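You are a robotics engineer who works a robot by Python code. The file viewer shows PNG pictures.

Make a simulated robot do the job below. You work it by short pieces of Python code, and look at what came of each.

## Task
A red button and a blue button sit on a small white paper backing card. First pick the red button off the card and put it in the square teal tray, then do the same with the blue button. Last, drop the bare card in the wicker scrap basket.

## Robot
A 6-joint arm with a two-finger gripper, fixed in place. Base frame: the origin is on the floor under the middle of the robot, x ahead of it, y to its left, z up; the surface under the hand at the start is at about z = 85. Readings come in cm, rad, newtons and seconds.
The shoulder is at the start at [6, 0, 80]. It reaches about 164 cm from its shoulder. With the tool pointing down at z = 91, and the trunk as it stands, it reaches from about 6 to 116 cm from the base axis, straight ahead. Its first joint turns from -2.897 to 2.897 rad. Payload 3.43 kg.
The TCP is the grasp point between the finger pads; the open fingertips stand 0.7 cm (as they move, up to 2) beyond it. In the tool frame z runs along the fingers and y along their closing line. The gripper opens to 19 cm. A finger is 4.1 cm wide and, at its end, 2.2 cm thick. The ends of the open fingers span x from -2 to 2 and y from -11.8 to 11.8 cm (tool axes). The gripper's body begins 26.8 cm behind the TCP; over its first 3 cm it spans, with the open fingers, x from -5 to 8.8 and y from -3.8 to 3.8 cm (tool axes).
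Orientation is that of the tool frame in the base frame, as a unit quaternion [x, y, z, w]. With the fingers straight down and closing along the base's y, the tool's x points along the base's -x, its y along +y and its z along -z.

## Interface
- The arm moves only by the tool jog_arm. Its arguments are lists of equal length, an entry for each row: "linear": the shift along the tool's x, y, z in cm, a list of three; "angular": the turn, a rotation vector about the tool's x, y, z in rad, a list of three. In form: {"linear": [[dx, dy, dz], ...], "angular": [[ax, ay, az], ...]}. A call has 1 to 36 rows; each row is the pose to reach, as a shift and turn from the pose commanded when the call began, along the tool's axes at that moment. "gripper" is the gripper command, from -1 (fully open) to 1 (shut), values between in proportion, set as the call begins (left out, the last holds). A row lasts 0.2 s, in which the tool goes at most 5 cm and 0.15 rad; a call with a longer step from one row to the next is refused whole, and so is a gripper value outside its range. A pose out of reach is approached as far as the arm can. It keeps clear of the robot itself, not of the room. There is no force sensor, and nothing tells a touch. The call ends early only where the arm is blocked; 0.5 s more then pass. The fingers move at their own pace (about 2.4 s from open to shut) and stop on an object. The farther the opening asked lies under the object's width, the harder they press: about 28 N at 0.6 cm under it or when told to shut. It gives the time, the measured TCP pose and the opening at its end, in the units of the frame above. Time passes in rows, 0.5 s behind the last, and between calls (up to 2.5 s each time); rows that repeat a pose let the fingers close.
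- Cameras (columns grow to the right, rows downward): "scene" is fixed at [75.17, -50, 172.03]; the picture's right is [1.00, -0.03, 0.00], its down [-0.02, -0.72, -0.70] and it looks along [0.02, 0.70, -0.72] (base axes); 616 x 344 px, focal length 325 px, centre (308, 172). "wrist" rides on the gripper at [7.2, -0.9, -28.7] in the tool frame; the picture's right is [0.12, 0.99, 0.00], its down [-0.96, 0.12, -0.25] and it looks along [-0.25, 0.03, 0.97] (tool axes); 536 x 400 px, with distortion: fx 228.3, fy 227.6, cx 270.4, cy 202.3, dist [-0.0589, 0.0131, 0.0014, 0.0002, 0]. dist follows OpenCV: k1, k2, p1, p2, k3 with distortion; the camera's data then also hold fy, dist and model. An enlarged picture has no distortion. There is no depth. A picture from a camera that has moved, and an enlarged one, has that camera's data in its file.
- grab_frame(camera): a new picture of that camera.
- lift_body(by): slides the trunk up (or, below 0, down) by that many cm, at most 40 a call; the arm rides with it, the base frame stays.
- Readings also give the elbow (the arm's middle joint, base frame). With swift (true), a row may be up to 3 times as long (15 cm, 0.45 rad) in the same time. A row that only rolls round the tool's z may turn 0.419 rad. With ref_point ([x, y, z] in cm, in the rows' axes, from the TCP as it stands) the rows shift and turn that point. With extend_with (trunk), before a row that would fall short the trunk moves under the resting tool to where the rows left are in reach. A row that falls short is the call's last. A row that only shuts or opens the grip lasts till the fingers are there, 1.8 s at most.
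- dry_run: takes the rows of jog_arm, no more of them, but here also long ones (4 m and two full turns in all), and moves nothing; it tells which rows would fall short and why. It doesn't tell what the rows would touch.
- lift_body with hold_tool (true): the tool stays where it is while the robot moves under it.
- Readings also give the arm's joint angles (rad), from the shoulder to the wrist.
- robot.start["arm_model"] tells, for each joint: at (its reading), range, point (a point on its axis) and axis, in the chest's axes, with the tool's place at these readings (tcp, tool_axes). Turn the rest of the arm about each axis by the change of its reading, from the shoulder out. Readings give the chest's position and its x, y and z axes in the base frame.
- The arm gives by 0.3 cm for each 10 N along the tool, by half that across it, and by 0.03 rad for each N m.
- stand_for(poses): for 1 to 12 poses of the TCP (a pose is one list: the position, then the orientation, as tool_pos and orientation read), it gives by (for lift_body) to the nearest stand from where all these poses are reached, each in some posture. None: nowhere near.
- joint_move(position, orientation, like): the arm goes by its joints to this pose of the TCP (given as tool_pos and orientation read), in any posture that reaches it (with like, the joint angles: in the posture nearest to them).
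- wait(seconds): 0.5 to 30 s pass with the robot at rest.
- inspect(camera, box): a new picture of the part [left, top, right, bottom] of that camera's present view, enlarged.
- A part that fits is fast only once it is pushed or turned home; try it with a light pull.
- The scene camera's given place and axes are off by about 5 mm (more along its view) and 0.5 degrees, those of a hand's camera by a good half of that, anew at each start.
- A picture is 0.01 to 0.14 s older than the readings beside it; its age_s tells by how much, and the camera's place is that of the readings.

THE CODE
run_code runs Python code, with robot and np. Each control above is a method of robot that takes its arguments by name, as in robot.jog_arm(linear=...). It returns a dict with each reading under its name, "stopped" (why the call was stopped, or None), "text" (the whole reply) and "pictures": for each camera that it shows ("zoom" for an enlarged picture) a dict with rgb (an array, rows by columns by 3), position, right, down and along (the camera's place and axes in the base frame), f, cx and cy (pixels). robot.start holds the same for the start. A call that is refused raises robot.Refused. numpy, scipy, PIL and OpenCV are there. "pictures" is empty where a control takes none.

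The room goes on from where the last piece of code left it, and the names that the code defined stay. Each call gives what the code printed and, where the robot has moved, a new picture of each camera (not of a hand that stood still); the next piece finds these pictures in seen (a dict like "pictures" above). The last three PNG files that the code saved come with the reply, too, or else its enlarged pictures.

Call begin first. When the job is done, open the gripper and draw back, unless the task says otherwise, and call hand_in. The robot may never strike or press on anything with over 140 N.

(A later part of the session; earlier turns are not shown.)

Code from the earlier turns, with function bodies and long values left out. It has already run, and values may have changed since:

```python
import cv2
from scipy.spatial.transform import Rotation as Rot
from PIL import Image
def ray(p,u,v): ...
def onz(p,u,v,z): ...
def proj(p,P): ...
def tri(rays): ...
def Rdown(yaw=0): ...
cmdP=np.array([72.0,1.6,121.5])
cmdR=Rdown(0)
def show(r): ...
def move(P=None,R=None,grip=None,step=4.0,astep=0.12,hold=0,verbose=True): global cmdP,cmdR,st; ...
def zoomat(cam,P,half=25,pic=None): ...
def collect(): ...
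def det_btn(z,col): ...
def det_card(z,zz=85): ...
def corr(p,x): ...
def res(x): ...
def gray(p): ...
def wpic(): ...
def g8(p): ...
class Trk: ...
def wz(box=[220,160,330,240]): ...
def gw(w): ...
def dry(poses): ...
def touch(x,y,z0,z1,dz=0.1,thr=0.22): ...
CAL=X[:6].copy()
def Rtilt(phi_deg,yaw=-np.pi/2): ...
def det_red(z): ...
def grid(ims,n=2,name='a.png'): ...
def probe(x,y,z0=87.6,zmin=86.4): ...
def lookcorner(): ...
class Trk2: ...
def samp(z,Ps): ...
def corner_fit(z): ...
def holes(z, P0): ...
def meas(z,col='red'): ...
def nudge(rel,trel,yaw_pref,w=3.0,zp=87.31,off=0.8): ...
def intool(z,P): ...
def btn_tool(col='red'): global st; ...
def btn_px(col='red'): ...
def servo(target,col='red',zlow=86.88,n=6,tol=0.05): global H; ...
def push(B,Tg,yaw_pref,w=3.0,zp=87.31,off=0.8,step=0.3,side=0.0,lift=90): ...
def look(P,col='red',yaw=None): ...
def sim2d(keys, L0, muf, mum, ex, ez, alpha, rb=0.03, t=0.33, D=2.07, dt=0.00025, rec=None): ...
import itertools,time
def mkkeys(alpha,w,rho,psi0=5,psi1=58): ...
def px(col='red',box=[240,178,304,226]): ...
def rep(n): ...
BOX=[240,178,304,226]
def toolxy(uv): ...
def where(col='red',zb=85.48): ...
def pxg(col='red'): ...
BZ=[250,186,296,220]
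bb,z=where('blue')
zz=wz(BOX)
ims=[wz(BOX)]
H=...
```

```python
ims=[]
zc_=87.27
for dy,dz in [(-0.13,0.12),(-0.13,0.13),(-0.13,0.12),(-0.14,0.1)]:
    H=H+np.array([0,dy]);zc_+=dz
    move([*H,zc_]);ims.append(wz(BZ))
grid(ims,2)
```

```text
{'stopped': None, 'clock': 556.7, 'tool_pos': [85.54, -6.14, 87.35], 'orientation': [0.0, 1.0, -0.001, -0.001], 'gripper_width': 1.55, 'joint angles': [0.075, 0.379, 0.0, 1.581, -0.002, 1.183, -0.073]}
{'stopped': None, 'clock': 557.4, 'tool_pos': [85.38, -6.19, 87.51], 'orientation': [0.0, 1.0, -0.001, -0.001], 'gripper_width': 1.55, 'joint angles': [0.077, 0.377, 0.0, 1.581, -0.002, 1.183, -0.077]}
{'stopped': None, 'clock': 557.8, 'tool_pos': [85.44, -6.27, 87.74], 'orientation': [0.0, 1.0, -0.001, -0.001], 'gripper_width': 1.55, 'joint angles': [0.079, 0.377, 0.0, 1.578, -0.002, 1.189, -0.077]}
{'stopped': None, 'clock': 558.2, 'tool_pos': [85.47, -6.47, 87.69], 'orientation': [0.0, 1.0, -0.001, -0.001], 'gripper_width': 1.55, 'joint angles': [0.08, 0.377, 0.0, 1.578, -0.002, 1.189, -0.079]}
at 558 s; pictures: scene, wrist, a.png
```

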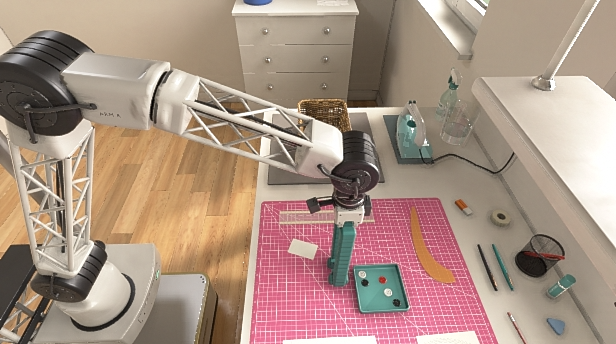

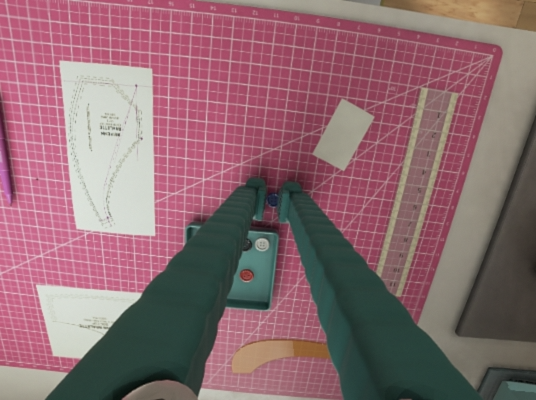

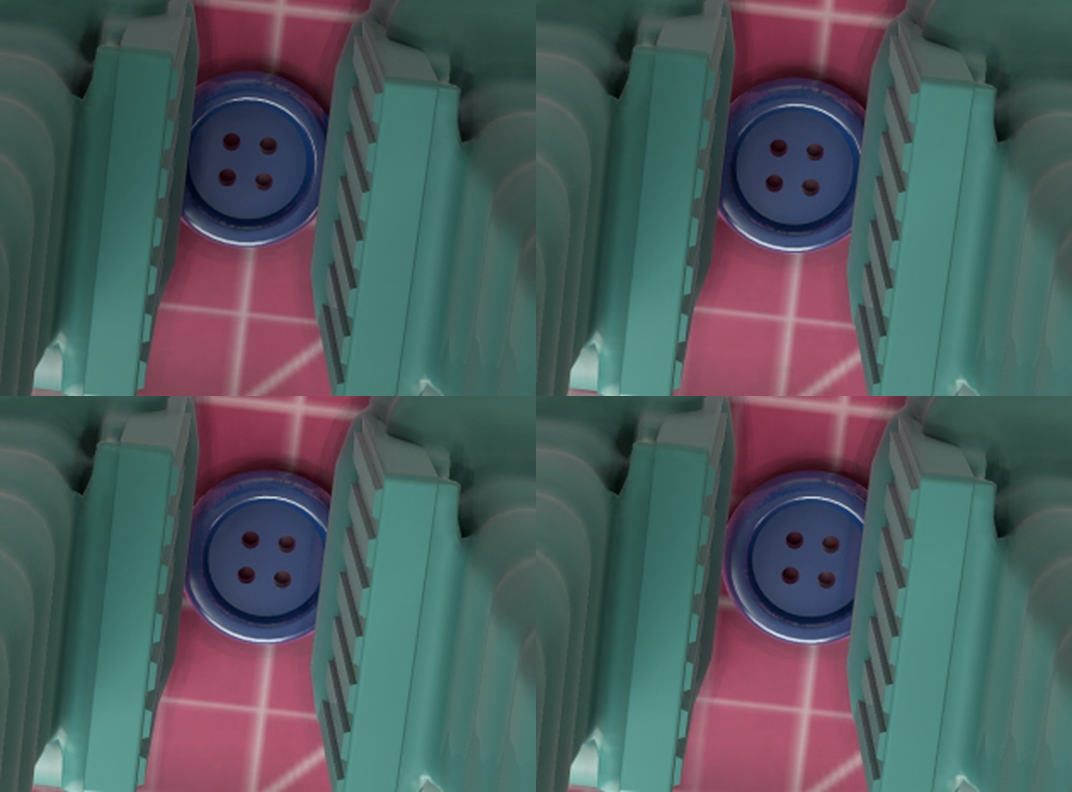

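```python
sc_=np.array(list(itertools.product([0.45,0.65],[0.28,0.42],[-0.05,0.05])))
def runs(strats,rb=0.04,show_=True):
    ns=len(strats);G=np.repeat(np.arange(ns),len(sc_));P=np.tile(sc_,(ns,1));A=np.array(strats,float)[G];N=len(G)
    x0=-10+0.33
    ks=[(0,x0,1.5,1.55),(0.2,x0,1.0,1.55),(0.2,x0-0.33,1.0,1.55)]
    for j in range(A.shape[1]): ks.append((0.22,x0-0.33+A[:,j,0],1.1+A[:,j,1],A[:,j,2]))
    ks+=[(0.25,x0-0.33+A[:,-1,0],3,A[:,-1,2])]
    o,fm=sim2d(ks,np.full(N,-10+1.035),P[:,0],P[:,1],np.zeros(N),P[:,2],np.zeros(N),rb=rb)
    ok=(o[-1,1]>1.8)
    for s in range(ns):
        print('S',s,strats[s],'ok',ok[G==s].astype(int))
        if show_:
            for i in np.where(G==s)[0][[0,3,5,6]]: print('    ',P[i],(-o[:,2,i]).round(0).astype(int),o[-1,1,i].round(2),round(fm[i]))
    return ok
_=runs([[(0,-.1,1.1),(0,-.1,.6),(0,-.1,.1),(0,0.5,.1)],
      [(-.22,-.1,1.1),(-.47,-.1,.6),(-.72,-.1,.1),(-.72,0.5,.1)],
      [(-.22,-.4,1.1),(-.47,-.4,.6),(-.72,-.4,.1),(-.72,0.5,.1)],
      [(-.22,0,1.1),(-.47,.2,.6),(-.72,.4,.1),(-.72,0.8,.1)],
      [(-.4,-.1,1.55),(-.9,-.1,1.55),(-1.4,-.1,1.55),(-1.4,0,.1)],
      [(-.4,-.1,1.55),(-.4,-.1,1.0),(-.6,-.1,.5),(-.6,0,.1)],
      [(-.2,-.1,1.2),(-.8,-.1,1.2),(-1.3,-.1,1.2),(-1.3,0,.1)]])
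```

```text
S 0 [(0, -0.1, 1.1), (0, -0.1, 0.6), (0, -0.1, 0.1), (0, 0.5, 0.1)] ok [0 0 0 0 1 1 1 1]
     [ 0.45  0.28 -0.05] [1 0 0 0 0 0 0] 0.16 7
     [0.45 0.42 0.05] [1 0 0 0 0 0 0] 0.16 6
     [0.65 0.28 0.05] [ 1 41 47 63 87 87 87] 2.87 7
     [ 0.65  0.42 -0.05] [ 1 44 45 62 87 88 88] 2.77 7
S 1 [(-0.22, -0.1, 1.1), (-0.47, -0.1, 0.6), (-0.72, -0.1, 0.1), (-0.72, 0.5, 0.1)] ok [0 0 0 0 1 1 1 1]
     [ 0.45  0.28 -0.05] [ 1  0  0  0 -1  0  0] 0.16 10
     [0.45 0.42 0.05] [ 1  0  0  0 -1  0  0] 0.16 9
     [0.65 0.28 0.05] [ 1 41 47 63 87 87 87] 2.87 7
     [ 0.65  0.42 -0.05] [ 1 44 46 62 87 87 87] 2.77 7
S 2 [(-0.22, -0.4, 1.1), (-0.47, -0.4, 0.6), (-0.72, -0.4, 0.1), (-0.72, 0.5, 0.1)] ok [0 0 0 0 1 1 1 1]
     [ 0.45  0.28 -0.05] [ 1  0  0 -1 -2  0  0] 0.16 17
     [0.45 0.42 0.05] [ 1  0  0 -1 -2  0  0] 0.16 16
     [0.65 0.28 0.05] [ 1 41 47 63 87 88 88] 2.88 7
     [ 0.65  0.42 -0.05] [ 1 44 46 62 87 87 87] 2.79 7
S 3 [(-0.22, 0, 1.1), (-0.47, 0.2, 0.6), (-0.72, 0.4, 0.1), (-0.72, 0.8, 0.1)] ok [0 0 0 0 1 1 1 1]
     [ 0.45  0.28 -0.05] [1 0 0 0 0 0 0] 0.16 7
     [0.45 0.42 0.05] [1 0 0 0 0 0 0] 0.16 5
     [0.65 0.28 0.05] [ 1 41 46 63 88 88 88] 2.53 7
     [ 0.65  0.42 -0.05] [ 1 44 46 63 88 88 88] 2.53 7
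S 4 [(-0.4, -0.1, 1.55), (-0.9, -0.1, 1.55), (-1.4, -0.1, 1.55), (-1.4, 0, 0.1)] ok [0 0 0 0 0 1 0 1]
     [ 0.45  0.28 -0.05] [1 0 0 0 0 0 0] 0.16 7
     [0.45 0.42 0.05] [1 0 0 0 0 0 0] 0.16 5
     [0.65 0.28 0.05] [ 1 41 30 30 30 47 80] 1.84 19
     [ 0.65  0.42 -0.05] [ 1 44 31 31 31 47 82] 1.75 20
S 5 [(-0.4, -0.1, 1.55), (-0.4, -0.1, 1.0), (-0.6, -0.1, 0.5), (-0.6, 0, 0.1)] ok [0 0 0 0 0 1 1 1]
     [ 0.45  0.28 -0.05] [ 1  0  0  0 -1 -1  0] 0.16 9
     [0.45 0.42 0.05] [ 1  0  0  0 -1 -1  0] 0.16 8
     [0.65 0.28 0.05] [ 1 41 30 36 43 49 80] 1.84 19
     [ 0.65  0.42 -0.05] [ 1 44 31 35 43 70 86] 2.38 17
S 6 [(-0.2, -0.1, 1.2), (-0.8, -0.1, 1.2), (-1.3, -0.1, 1.2), (-1.3, 0, 0.1)] ok [0 0 0 0 0 1 1 1]
     [ 0.45  0.28 -0.05] [1 0 0 0 0 0 0] 0.16 7
     [0.45 0.42 0.05] [1 0 0 0 0 0 0] 0.16 5
     [0.65 0.28 0.05] [ 1 41 44 45 45 88 88] 2.79 7
     [ 0.65  0.42 -0.05] [ 1 44 43 45 45 88 88] 2.73 7
at 558 s; pictures: none, as the robot has not moved
```

```python
move([*H,88.4],step=0.3,grip=gw(3.0),hold=2,verbose=False)
bb,z=where('blue');print(bb)
H=np.array([bb[0]-0.1,bb[1]+0.15])
move([*H,88.2],grip=gw(1.55),hold=2,verbose=False)
for i in range(4):
    move([*H,87.8],step=0.2,hold=1,verbose=False)
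    zz=wz(BOX);uv=det_btn(zz,'blue')[0]+np.array([-10,0]);b_,q=holes(zz,onz(zz,*uv,85.48));uv=proj(zz,b_);print(uv.round(1),round(q,2))
    e=toolxy(uv)-toolxy([252,175])
    if abs(e[1])<0.06 and abs(e[0])<0.2: break
    H=H+cmdR.apply([e[0]*0.8,e[1]*0.8,0])[:2]
ims=[zz]
move([*H,87.2],step=0.15);ims.append(wz(BOX))
for i in range(2):
    H=H+np.array([0,-0.15])
    move([*H,87.2]);ims.append(wz(BOX))
grid(ims,2)
```

```text
[85.63173309 -6.12848627 85.48      ]
[254.8 174.6] 1.54
{'stopped': None, 'clock': 562.0, 'tool_pos': [85.51, -5.91, 87.38], 'orientation': [0.001, 1.0, -0.002, 0.0], 'gripper_width': 1.56, 'joint angles': [0.072, 0.379, 0.0, 1.583, -0.003, 1.18, -0.07]}
{'stopped': None, 'clock': 562.5, 'tool_pos': [85.39, -6.09, 87.25], 'orientation': [0.0, 1.0, -0.002, -0.001], 'gripper_width': 1.56, 'joint angles': [0.073, 0.379, 0.0, 1.583, -0.003, 1.182, -0.072]}
{'stopped': None, 'clock': 563.1, 'tool_pos': [85.55, -6.19, 87.44], 'orientation': [0.0, 1.0, -0.001, -0.001], 'gripper_width': 1.56, 'joint angles': [0.075, 0.379, 0.0, 1.583, -0.002, 1.18, -0.075]}
at 563 s; pictures: scene, wrist, a.png
```

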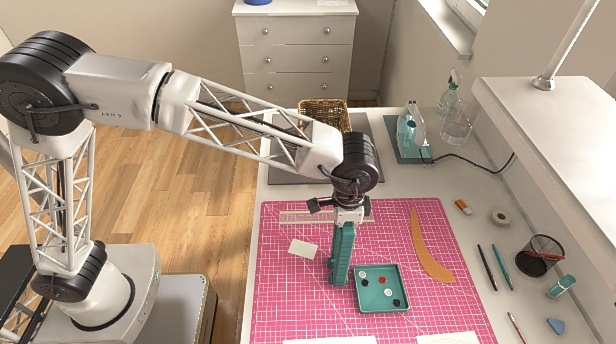

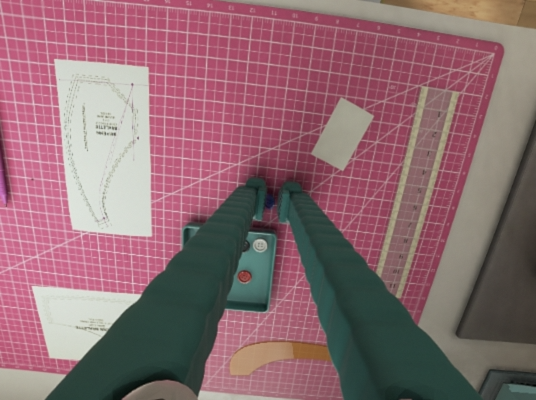

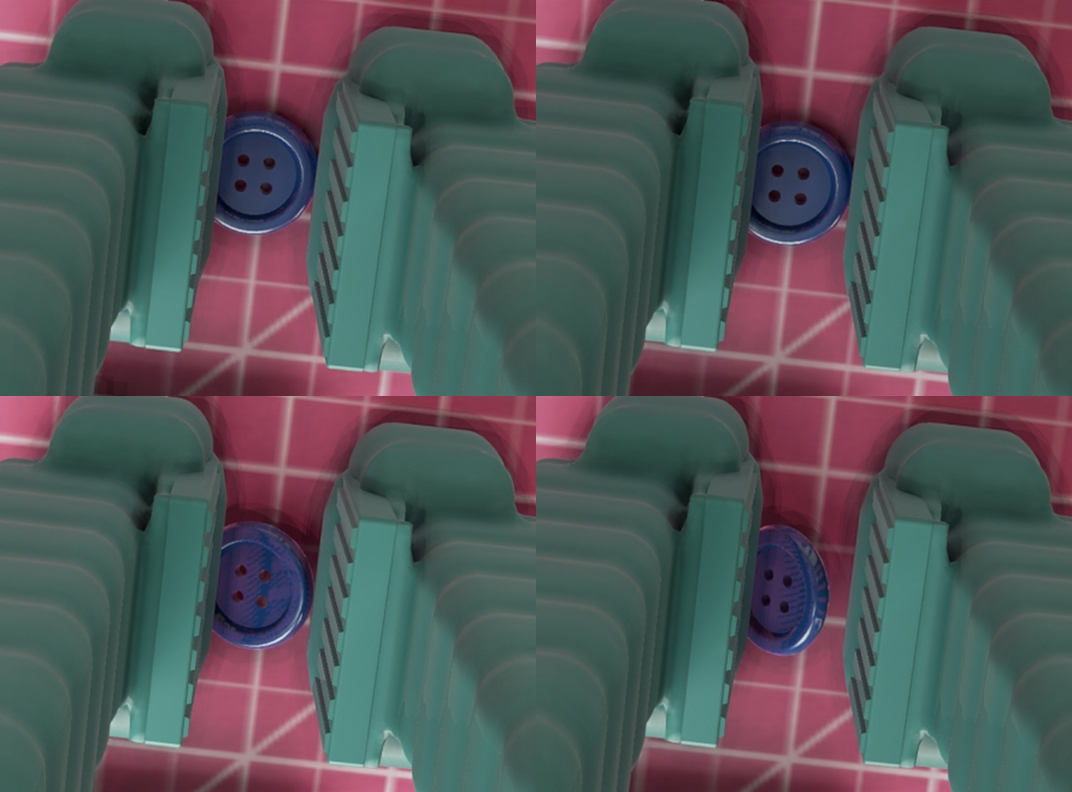

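```python
move(grip=gw(0.7),hold=2)
grid([wz(BZ),wz(BOX)])
```

```text
{'stopped': None, 'clock': 564.4, 'tool_pos': [85.37, -6.34, 87.55], 'orientation': [0.001, 1.0, -0.004, 0.001], 'gripper_width': 0.78, 'joint angles': [0.073, 0.377, 0.0, 1.583, -0.009, 1.18, -0.07]}
at 564 s; pictures: scene, wrist, a.png
```

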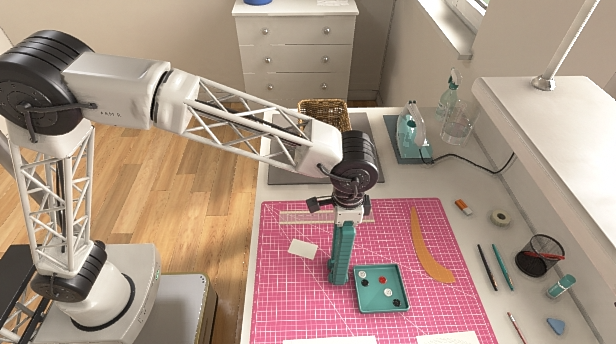

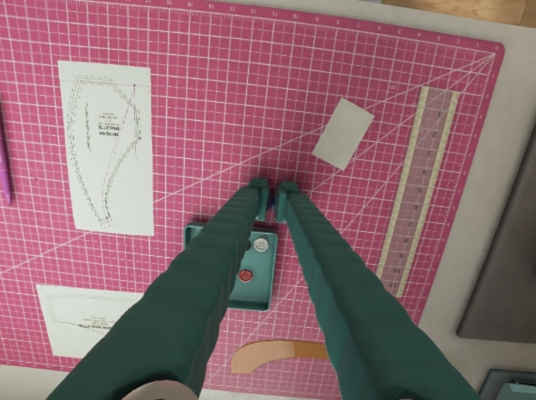

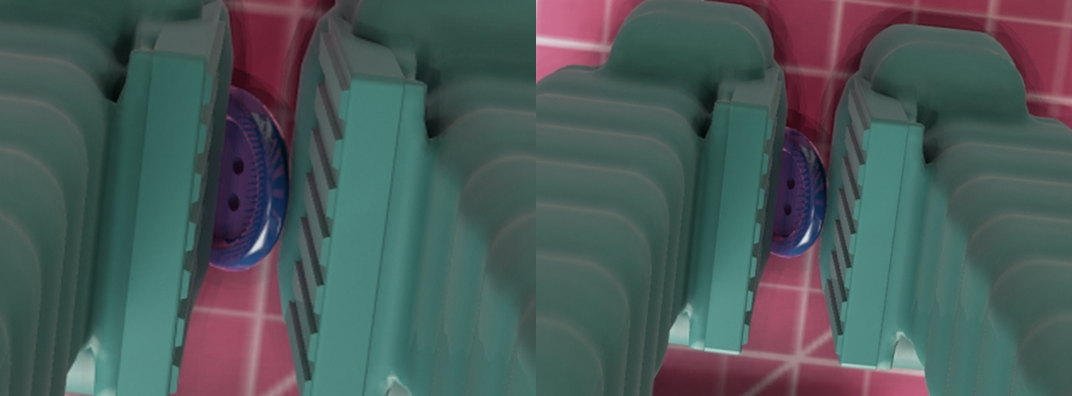

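```python
ims=[]
for i in range(3):
    H=H+np.array([0,-0.17])
    move([*H,87.2]);ims.append(wz(BZ))
grid(ims,3)
```

```text
{'stopped': None, 'clock': 564.7, 'tool_pos': [85.38, -6.37, 87.55], 'orientation': [0.0, 1.0, -0.003, 0.001], 'gripper_width': 0.78, 'joint angles': [0.075, 0.377, 0.0, 1.583, -0.007, 1.18, -0.072]}
{'stopped': None, 'clock': 565.3, 'tool_pos': [85.55, -6.39, 87.47], 'orientation': [0.0, 1.0, -0.001, 0.001], 'gripper_width': 0.65, 'joint angles': [0.079, 0.377, 0.0, 1.583, -0.003, 1.18, -0.077]}
{'stopped': None, 'clock': 565.9, 'tool_pos': [85.46, -6.51, 87.65], 'orientation': [0.0, 1.0, 0.0, 0.001], 'gripper_width': 0.59, 'joint angles': [0.082, 0.377, 0.0, 1.581, -0.002, 1.18, -0.08]}
at 566 s; pictures: scene, wrist, a.png
```

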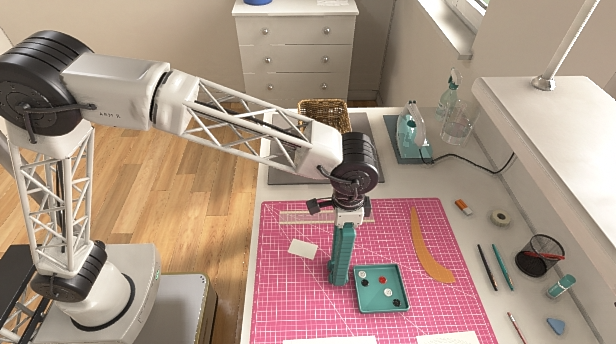

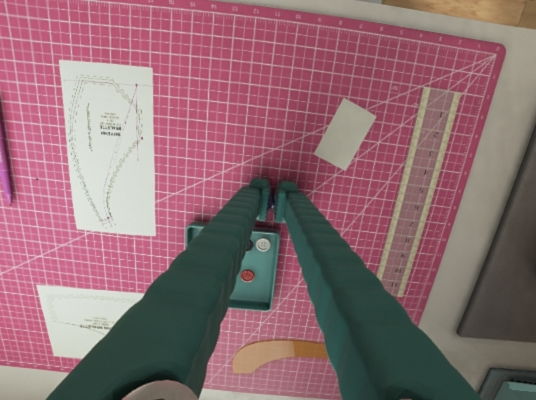

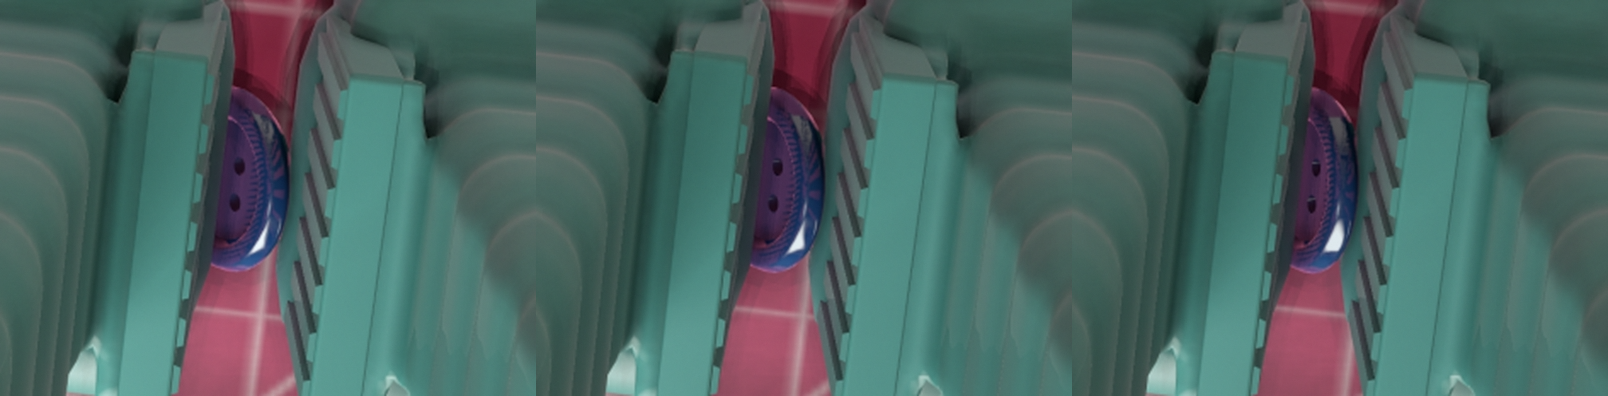

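```python
move([*H,87.4]);ims=[wz(BZ)]
move(grip=gw(0.1),hold=2);ims.append(wz(BZ))
grid(ims,2)
```

```text
{'stopped': None, 'clock': 566.4, 'tool_pos': [85.41, -6.74, 87.51], 'orientation': [0.0, 1.0, -0.001, 0.0], 'gripper_width': 0.45, 'joint angles': [0.082, 0.379, 0.0, 1.581, -0.005, 1.182, -0.08]}
{'stopped': None, 'clock': 572.0, 'tool_pos': [85.58, -6.76, 87.52], 'orientation': [0.0, 1.0, -0.001, 0.0], 'gripper_width': 0.41, 'joint angles': [0.082, 0.379, 0.0, 1.581, -0.005, 1.182, -0.08]}
at 572 s; pictures: scene, wrist, a.png
```

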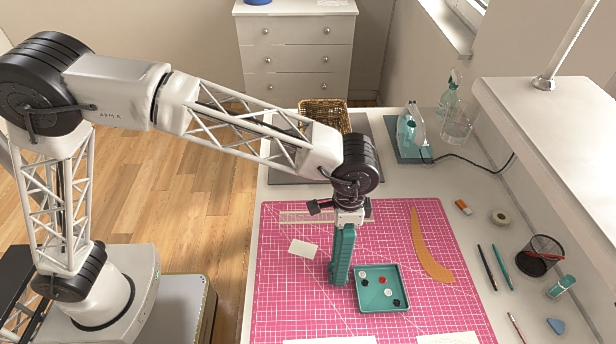

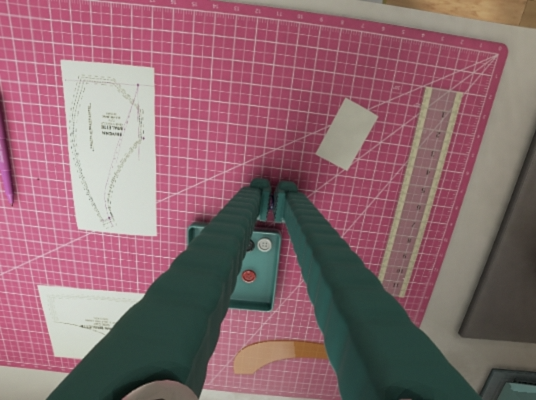

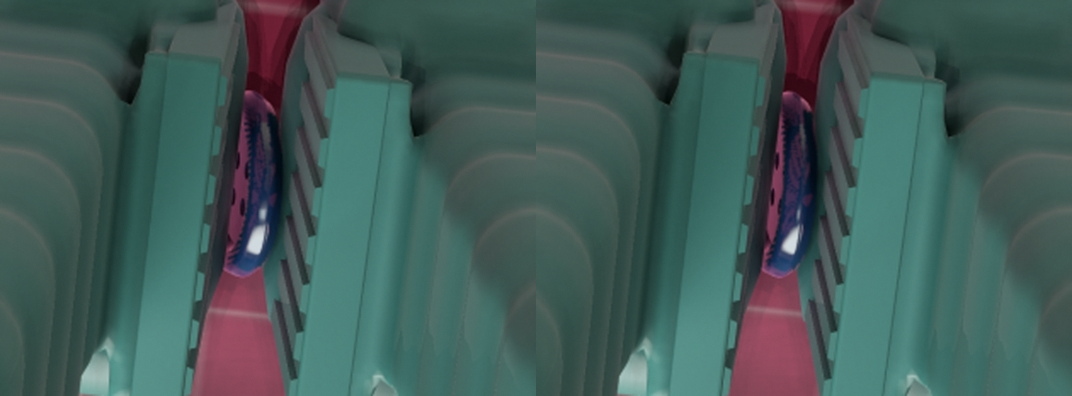

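```python
move([*H,87.9],step=0.15,hold=1);ims=[wz(BZ)]
move([*H,90],step=0.5,hold=2);ims.append(wz(BZ))
grid(ims,2)
```

```text
{'stopped': None, 'clock': 573.1, 'tool_pos': [85.51, -6.61, 87.9], 'orientation': [0.0, 1.0, -0.001, 0.0], 'gripper_width': 0.37, 'joint angles': [0.082, 0.377, 0.0, 1.574, -0.003, 1.19, -0.08]}
{'stopped': None, 'clock': 574.6, 'tool_pos': [85.6, -6.75, 90.03], 'orientation': [0.0, 1.0, -0.001, 0.0], 'gripper_width': 0.37, 'joint angles': [0.082, 0.37, 0.0, 1.545, -0.003, 1.227, -0.08]}
at 575 s; pictures: scene, wrist, a.png
```

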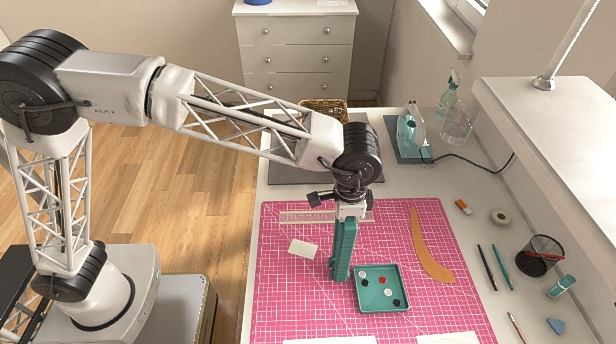

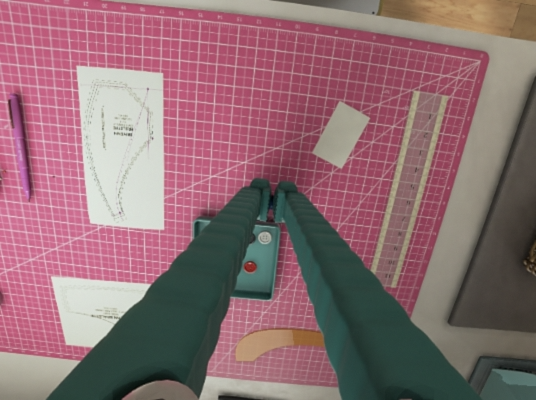

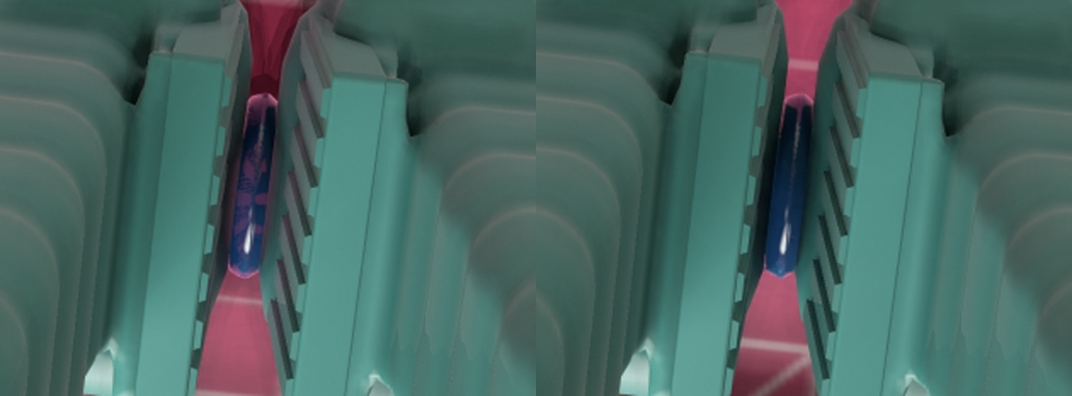

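```python
move([*H,94],step=1.5,verbose=False)
move([95.5,-14.0,94],Rdown(-np.pi/2),step=2,astep=0.1,hold=1,verbose=False)
move([95.5,-14.0,89.6],step=1,hold=1,verbose=False)
move([95.5,-14.0,88.15],step=0.3,hold=2)
grid([wz([205,150,345,255]),zoomat('scene',[96,-13,87],26)])
```

```text
{'stopped': None, 'clock': 582.0, 'tool_pos': [95.59, -13.94, 88.15], 'orientation': [0.708, 0.706, -0.002, 0.002], 'gripper_width': 0.37, 'joint angles': [0.152, 0.531, 0.0, 1.309, -0.005, 1.302, 1.421]}
at 582 s; pictures: scene, wrist, a.png
```

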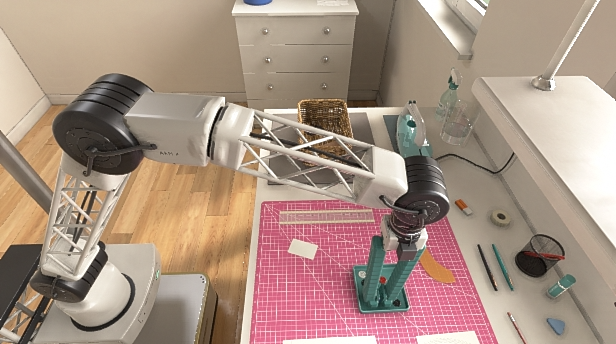

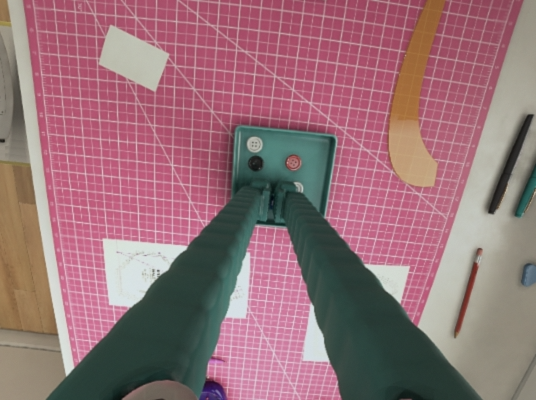

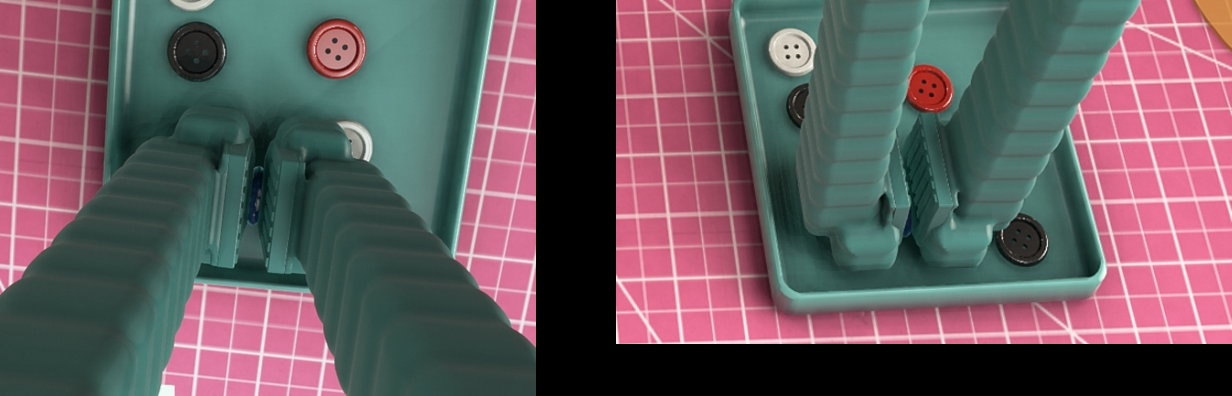

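```python
move(grip=gw(1.3),hold=3)
ims=[wz([205,150,345,255])]
move([95.7,-14,88.6],step=0.3,verbose=False)
move([96.6,-14,88.8],step=0.25,verbose=False)
move([96.6,-14,92],step=0.8,verbose=False)
move([96,-22,94],step=2.5,hold=2,verbose=False)
ims.append(corr(zoomat('wrist',[96,-11,86],56),CAL))
grid(ims)
```

```text
{'stopped': None, 'clock': 583.4, 'tool_pos': [95.6, -13.92, 88.13], 'orientation': [0.708, 0.706, -0.001, 0.001], 'gripper_width': 1.28, 'joint angles': [0.154, 0.531, 0.0, 1.309, -0.002, 1.302, 1.417]}
at 588 s; pictures: scene, wrist, a.png
```

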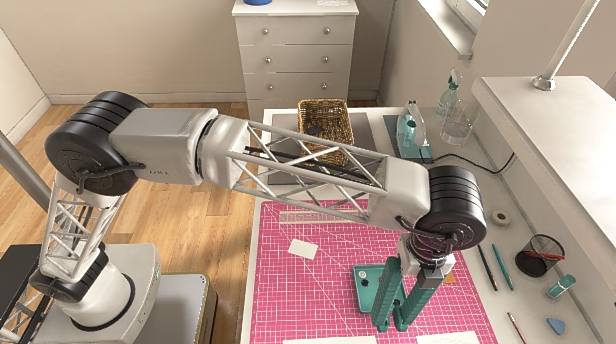

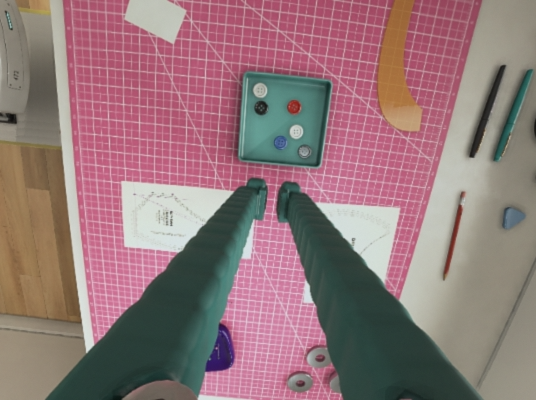

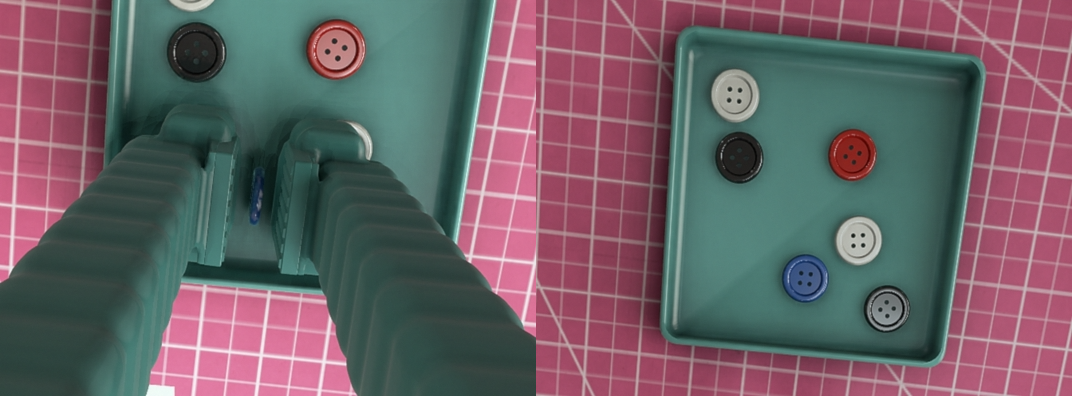

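```python
move([70,2,100],Rdown(0),grip=gw(3),step=3,verbose=False)
def Rflat(a_deg,sgn,pitch=0):
    a=np.radians(a_deg);p=np.radians(pitch)
    z=np.array([np.cos(a)*np.cos(p),np.sin(a)*np.cos(p),-np.sin(p)])
    up=np.array([np.cos(a)*np.sin(p),np.sin(a)*np.sin(p),np.cos(p)])
    y=sgn*up;x=np.cross(y,z)
    return Rot.from_matrix(np.array([x,y,z]).T)
for y in (2,-8):
  for a in (-60,-45,-30,30,45,60):
    for sg in (1,-1):
        R=Rflat(a,sg);P=np.array([57.6,y,85.5])
        lin=[cmdR.inv().apply(np.array(p)-cmdP).tolist() for p in ([57.6,y,100],P)]
        ang=[(cmdR.inv()*R).as_rotvec().tolist()]*2
        t=robot.dry_run(linear=lin,angular=ang)['text']
        print(y,a,sg,'cam side',R.apply([1,0,0]).round(1),t.replace('\n',' ')[:150])
```

```text
2 -60 1 cam side [0.9 0.5 0. ] would fall short: row 1, 2 (row 1: joint 3, 6 at its end (1 is at the shoulder); short by 5.2 cm and 1.169 rad; another posture of the arm reaches the
2 -60 -1 cam side [-0.9 -0.5  0. ] every row is in reach
2 -45 1 cam side [0.7 0.7 0. ] would fall short: row 1, 2 (row 1: joint 3 at its end (1 is at the shoulder); short by 5.5 cm and 1.134 rad; no clear posture reaches the last pose fr
2 -45 -1 cam side [-0.7 -0.7  0. ] would fall short: row 1, 2 (row 1: joint 3 at its end (1 is at the shoulder); short by 1.0 cm and 0.122 rad; no clear posture reaches the last pose fr
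2 -30 1 cam side [0.5 0.9 0. ] would fall short: row 1, 2 (row 1: joint 3 at its end (1 is at the shoulder); short by 5.4 cm and 1.03 rad; no clear posture reaches the last pose fro
2 -30 -1 cam side [-0.5 -0.9  0. ] would fall short: row 1, 2 (row 1: joint 3 at its end (1 is at the shoulder); short by 2.6 cm and 0.367 rad; no clear posture reaches the last pose fr
2 30 1 cam side [-0.5  0.9  0. ] would fall short: row 1, 2 (row 1: joint 3 at its end (1 is at the shoulder); short by 3.0 cm and 0.419 rad; no clear posture reaches the last pose fr
2 30 -1 cam side [ 0.5 -0.9  0. ] would fall short: row 1, 2 (row 1: joint 3 at its end (1 is at the shoulder); short by 5.4 cm and 1.03 rad; no clear posture reaches the last pose fro
2 45 1 cam side [-0.7  0.7  0. ] would fall short: row 1, 2 (row 1: joint 3 at its end (1 is at the shoulder); short by 1.6 cm and 0.209 rad; no clear posture reaches the last pose fr
2 45 -1 cam side [ 0.7 -0.7  0. ] would fall short: row 1, 2 (row 1: joint 3 at its end (1 is at the shoulder); short by 5.6 cm and 1.152 rad; no clear posture reaches the last pose fr
2 60 1 cam side [-0.9  0.5  0. ] would fall short: row 2 (row 2: joint 3 at its end (1 is at the shoulder); short by 7.1 cm and 0.0 rad; the last pose is in reach with the trunk moved
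2 60 -1 cam side [ 0.9 -0.5  0. ] would fall short: row 1, 2 (row 1: joint 3 at its end (1 is at the shoulder); short by 5.5 cm and 1.222 rad; the last pose is in reach with the trunk 
-8 -60 1 cam side [0.9 0.5 0. ] would fall short: row 1, 2 (row 1: joint 3 at its end (1 is at the shoulder); short by 7.2 cm and 1.239 rad; no clear posture reaches the last pose fr
-8 -60 -1 cam side [-0.9 -0.5  0. ] would fall short: row 1, 2 (row 1: joint 3 at its end (1 is at the shoulder); short by 0.5 cm and 0.035 rad; no clear posture reaches the last pose fr
-8 -45 1 cam side [0.7 0.7 0. ] would fall short: row 1, 2 (row 1: joint 3 at its end (1 is at the shoulder); short by 7.1 cm and 1.152 rad; no clear posture reaches the last pose fr
-8 -45 -1 cam side [-0.7 -0.7  0. ] would fall short: row 1, 2 (row 1: joint 3 at its end (1 is at the shoulder); short by 2.6 cm and 0.279 rad; no clear posture reaches the last pose fr
-8 -30 1 cam side [0.5 0.9 0. ] would fall short: row 1, 2 (row 1: joint 3 at its end (1 is at the shoulder); short by 6.8 cm and 1.03 rad; no clear posture reaches the last pose fro
-8 -30 -1 cam side [-0.5 -0.9  0. ] would fall short: row 1, 2 (row 1: joint 3 at its end (1 is at the shoulder); short by 4.1 cm and 0.471 rad; no clear posture reaches the last pose fr
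-8 30 1 cam side [-0.5  0.9  0. ] would fall short: row 1, 2 (row 1: joint 3 at its end (1 is at the shoulder); short by 2.5 cm and 0.297 rad; no clear posture reaches the last pose fr
-8 30 -1 cam side [ 0.5 -0.9  0. ] would fall short: row 1, 2 (row 1: joint 3 at its end (1 is at the shoulder); short by 7.3 cm and 1.117 rad; no clear posture reaches the last pose fr
-8 45 1 cam side [-0.7  0.7  0. ] would fall short: row 2 (row 2: joint 3 at its end (1 is at the shoulder); short by 13.3 cm and 0.017 rad; the last pose is in reach with the trunk mo
-8 45 -1 cam side [ 0.7 -0.7  0. ] would fall short: row 1, 2 (row 1: joint 3 at its end (1 is at the shoulder); short by 6.8 cm and 1.117 rad; the last pose is in reach with the trunk 
-8 60 1 cam side [-0.9  0.5  0. ] every row is in reach
-8 60 -1 cam side [ 0.9 -0.5  0. ] would fall short: row 1, 2 (row 1: the arm would meet the robot's body; short by 7.2 cm and 1.257 rad; another posture of the arm reaches the last pos
at 591 s; pictures: scene, wrist
```

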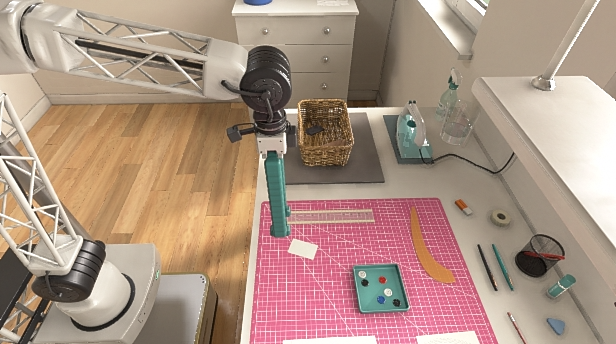

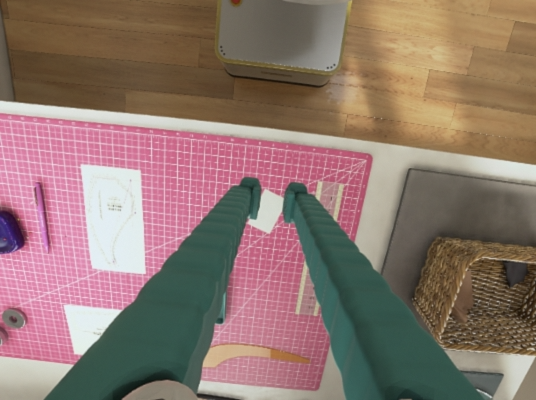

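```python
move([48,2,100],Rdown(0),grip=gw(12),step=3,verbose=False)
move([48,2,90],step=2,hold=3)
z=corr(robot.inspect(camera='wrist',box=[120,170,420,395])['pictures']['zoom'],CAL)
im=z['rgb'].copy()
for y in range(-20,31,10):
    for zz_ in (85,80,75):
        u=proj(z,[60.08,y,zz_]);cv2.circle(im,(int(u[0]),int(u[1])),2,(255,255,0),-1)
Image.fromarray(cv2.resize(im,None,fx=2,fy=2,interpolation=cv2.INTER_CUBIC)).save('a.png')
```

```text
{'stopped': None, 'clock': 594.9, 'tool_pos': [48.06, 2.14, 89.88], 'orientation': [0.001, 1.0, -0.001, 0.0], 'gripper_width': 12.04, 'joint angles': [-0.054, -0.148, 0.0, 2.196, -0.003, 1.091, 0.056]}
at 595 s; pictures: scene, wrist, a.png
```

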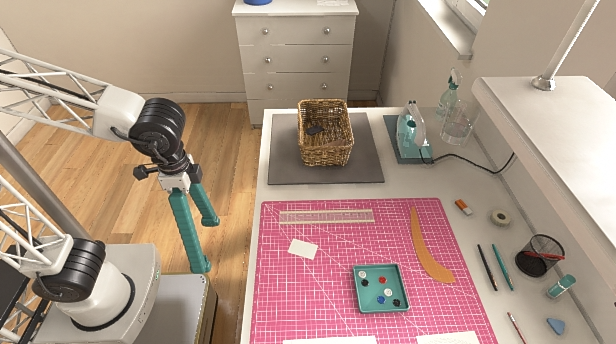

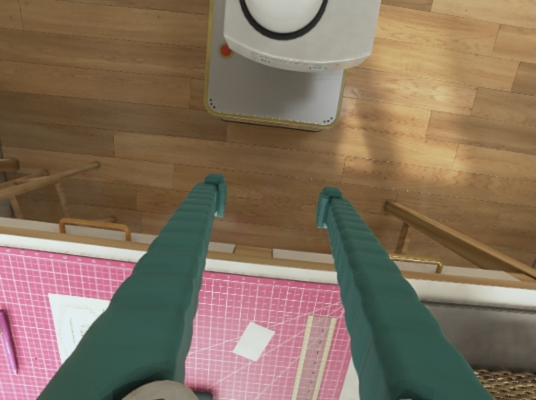

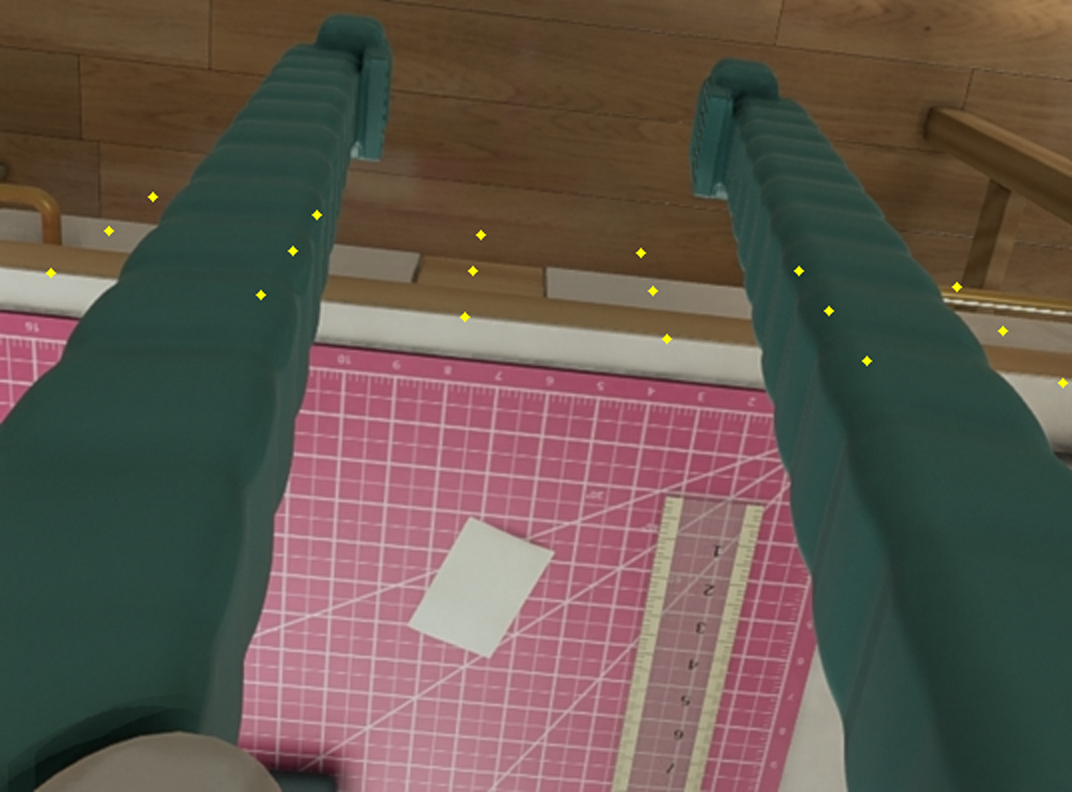

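```python
move([48,2,96],verbose=False,grip=gw(0.7))
move([76,1.5,94],Rdown(np.radians(-19.6)),step=3,verbose=False)
move([83,0,92],hold=2,verbose=False)
def card_look(P):
    z=corr(zoomat('wrist',[P[0],P[1],85.3],50),CAL);d=det_card(z,85.3)
    if d is None: return None,z
    C=d[1];ce=C.mean(0);e=[C[(i+1)%4]-C[i] for i in range(4)];k=int(np.argmax([np.linalg.norm(v) for v in e]))
    ax=e[k]-e[(k+2)%4];ax=ax/np.linalg.norm(ax)*np.sign(ax[0]);a=np.arctan2(ax[1],ax[0])
    print('card',ce.round(2),np.degrees(a).round(1),[np.linalg.norm(v).round(2) for v in e]);return (ce[:2],a),z
cd,z0=card_look([76,2])
ce,a=cd;ax=np.array([np.cos(a),np.sin(a)])
H=ce+ax*2.5
move([*H,89],Rdown(a),hold=1,verbose=False)
move([*H,87.7],step=0.5,verbose=False)
move([*H,87.08],step=0.15,hold=1)
z1=wz([205,130,345,235])
H=H+np.array([-2,0.2])
move([*H,87.08],step=0.25,hold=1)
z2=wz([205,130,345,235])
grid([z1,z2])
```

```text
card [75.88  2.22 85.3 ] -19.6 [np.float64(7.89), np.float64(4.86), np.float64(7.89), np.float64(4.88)]
{'stopped': None, 'clock': 603.3, 'tool_pos': [78.27, 1.35, 87.41], 'orientation': [0.169, 0.986, 0.001, 0.0], 'gripper_width': 0.78, 'joint angles': [-0.019, 0.278, 0.0, 1.742, 0.0, 1.122, 0.36]}
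{'stopped': None, 'clock': 605.5, 'tool_pos': [76.18, 1.57, 87.4], 'orientation': [0.169, 0.986, 0.0, 0.001], 'gripper_width': 0.78, 'joint angles': [-0.023, 0.251, 0.0, 1.78, 0.0, 1.108, 0.363]}
at 606 s; pictures: scene, wrist, a.png
```

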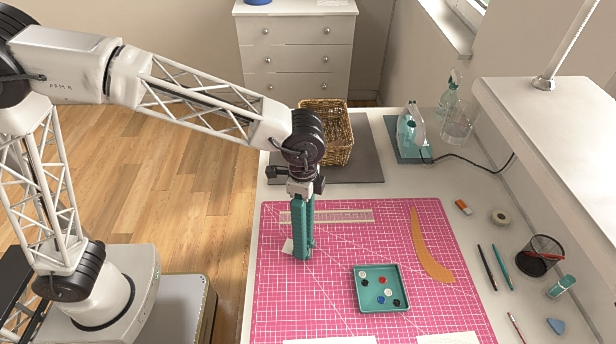

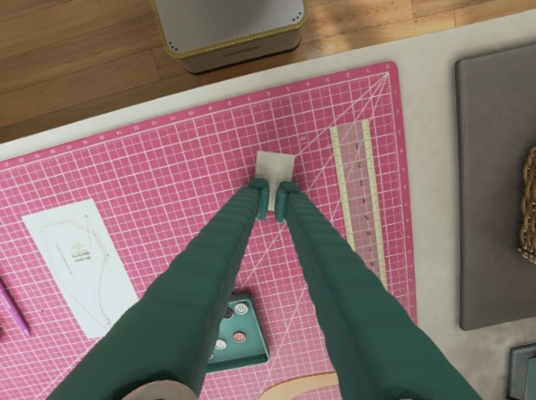

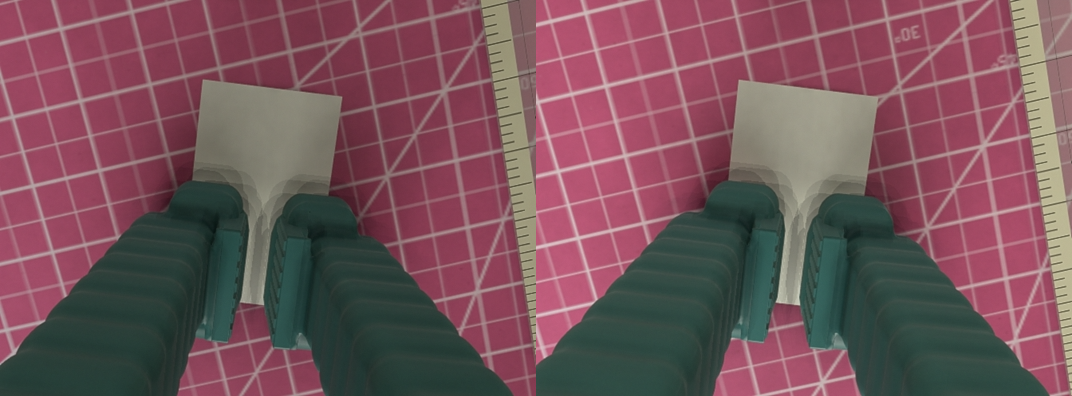

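```python
move([66.5,3,87.1],Rdown(0),step=0.35,hold=1)
z1=wz([205,130,345,235])
move([63.65,3,87.1],step=0.25,hold=1)
z2=wz([205,130,345,235])
grid([z1,z2])
```

```text
{'stopped': None, 'clock': 611.7, 'tool_pos': [66.59, 3.08, 87.52], 'orientation': [0.002, 1.0, 0.0, 0.0], 'gripper_width': 0.78, 'joint angles': [-0.051, 0.126, 0.0, 1.953, 0.0, 1.063, 0.054]}
{'stopped': None, 'clock': 614.3, 'tool_pos': [63.74, 3.03, 87.39], 'orientation': [0.002, 1.0, 0.0, -0.001], 'gripper_width': 0.78, 'joint angles': [-0.052, 0.087, 0.0, 2.002, 0.0, 1.052, 0.056]}
at 614 s; pictures: scene, wrist, a.png
```

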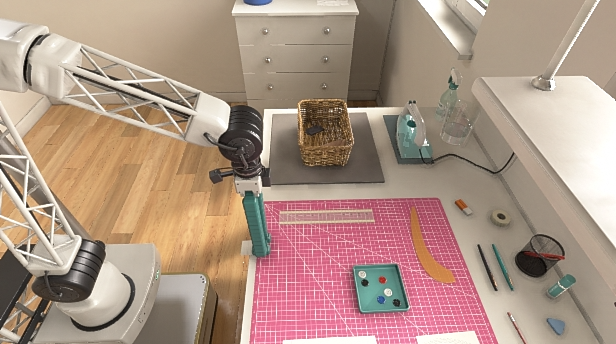

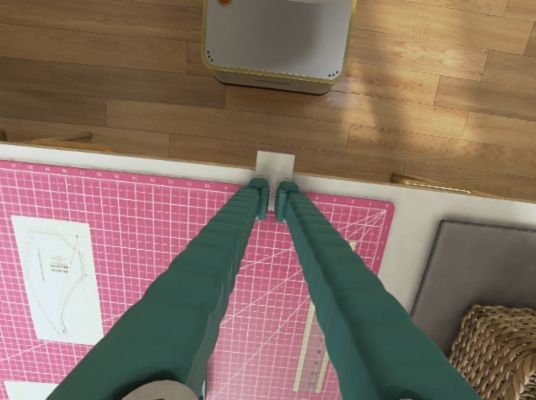

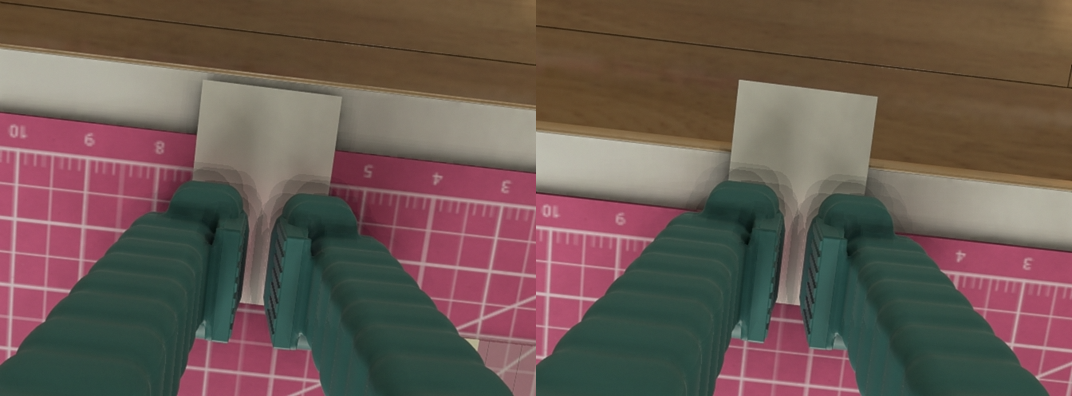

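```python
move([63.65,3,88.2],step=0.08,hold=1,verbose=False)
move([63.65,3,91],step=0.6,verbose=False)
move([69,3,92],hold=3,verbose=False)
za=corr(zoomat('wrist',[61,3,85.2],45),CAL)
zs=zoomat('scene',[61,3,85.2],20)
for n,uv in enumerate([]): pass
d=det_card(za,85.2);print(None if d is None else d[1].round(2))
grid([za,zs])
```

```text
None
at 620 s; pictures: scene, wrist, a.png
```

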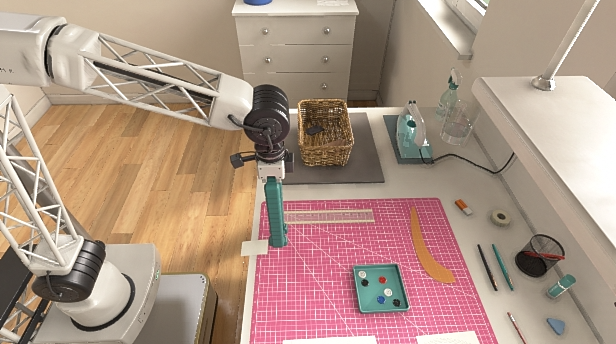

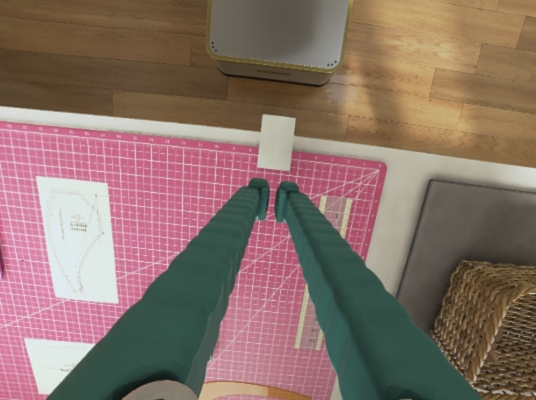

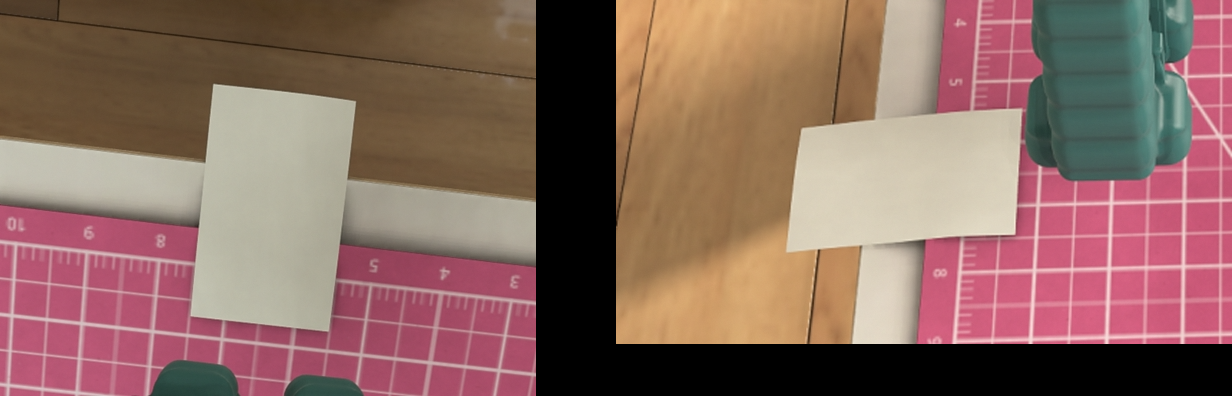

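```python
print(onz(za,213,85,84.7).round(2),onz(za,355,101,84.7).round(2),onz(za,205,160,85).round(2))
move([58,4,103],grip=gw(4.5),step=3,verbose=False)
Rc=Rflat(-64,-1)
print((cmdR.inv()*Rc).magnitude())
dry([([56,5,103],Rc),([53,5,95],Rc),([53,4,85.3],Rc),([57.2,3.6,85.3],Rc)])
```

```text
[57.41  0.46 84.7 ] [57.34  5.4  84.7 ] [59.91  0.47 85.  ]
1.6214209247489977
every row is in reach
at 622 s; pictures: scene, wrist
```

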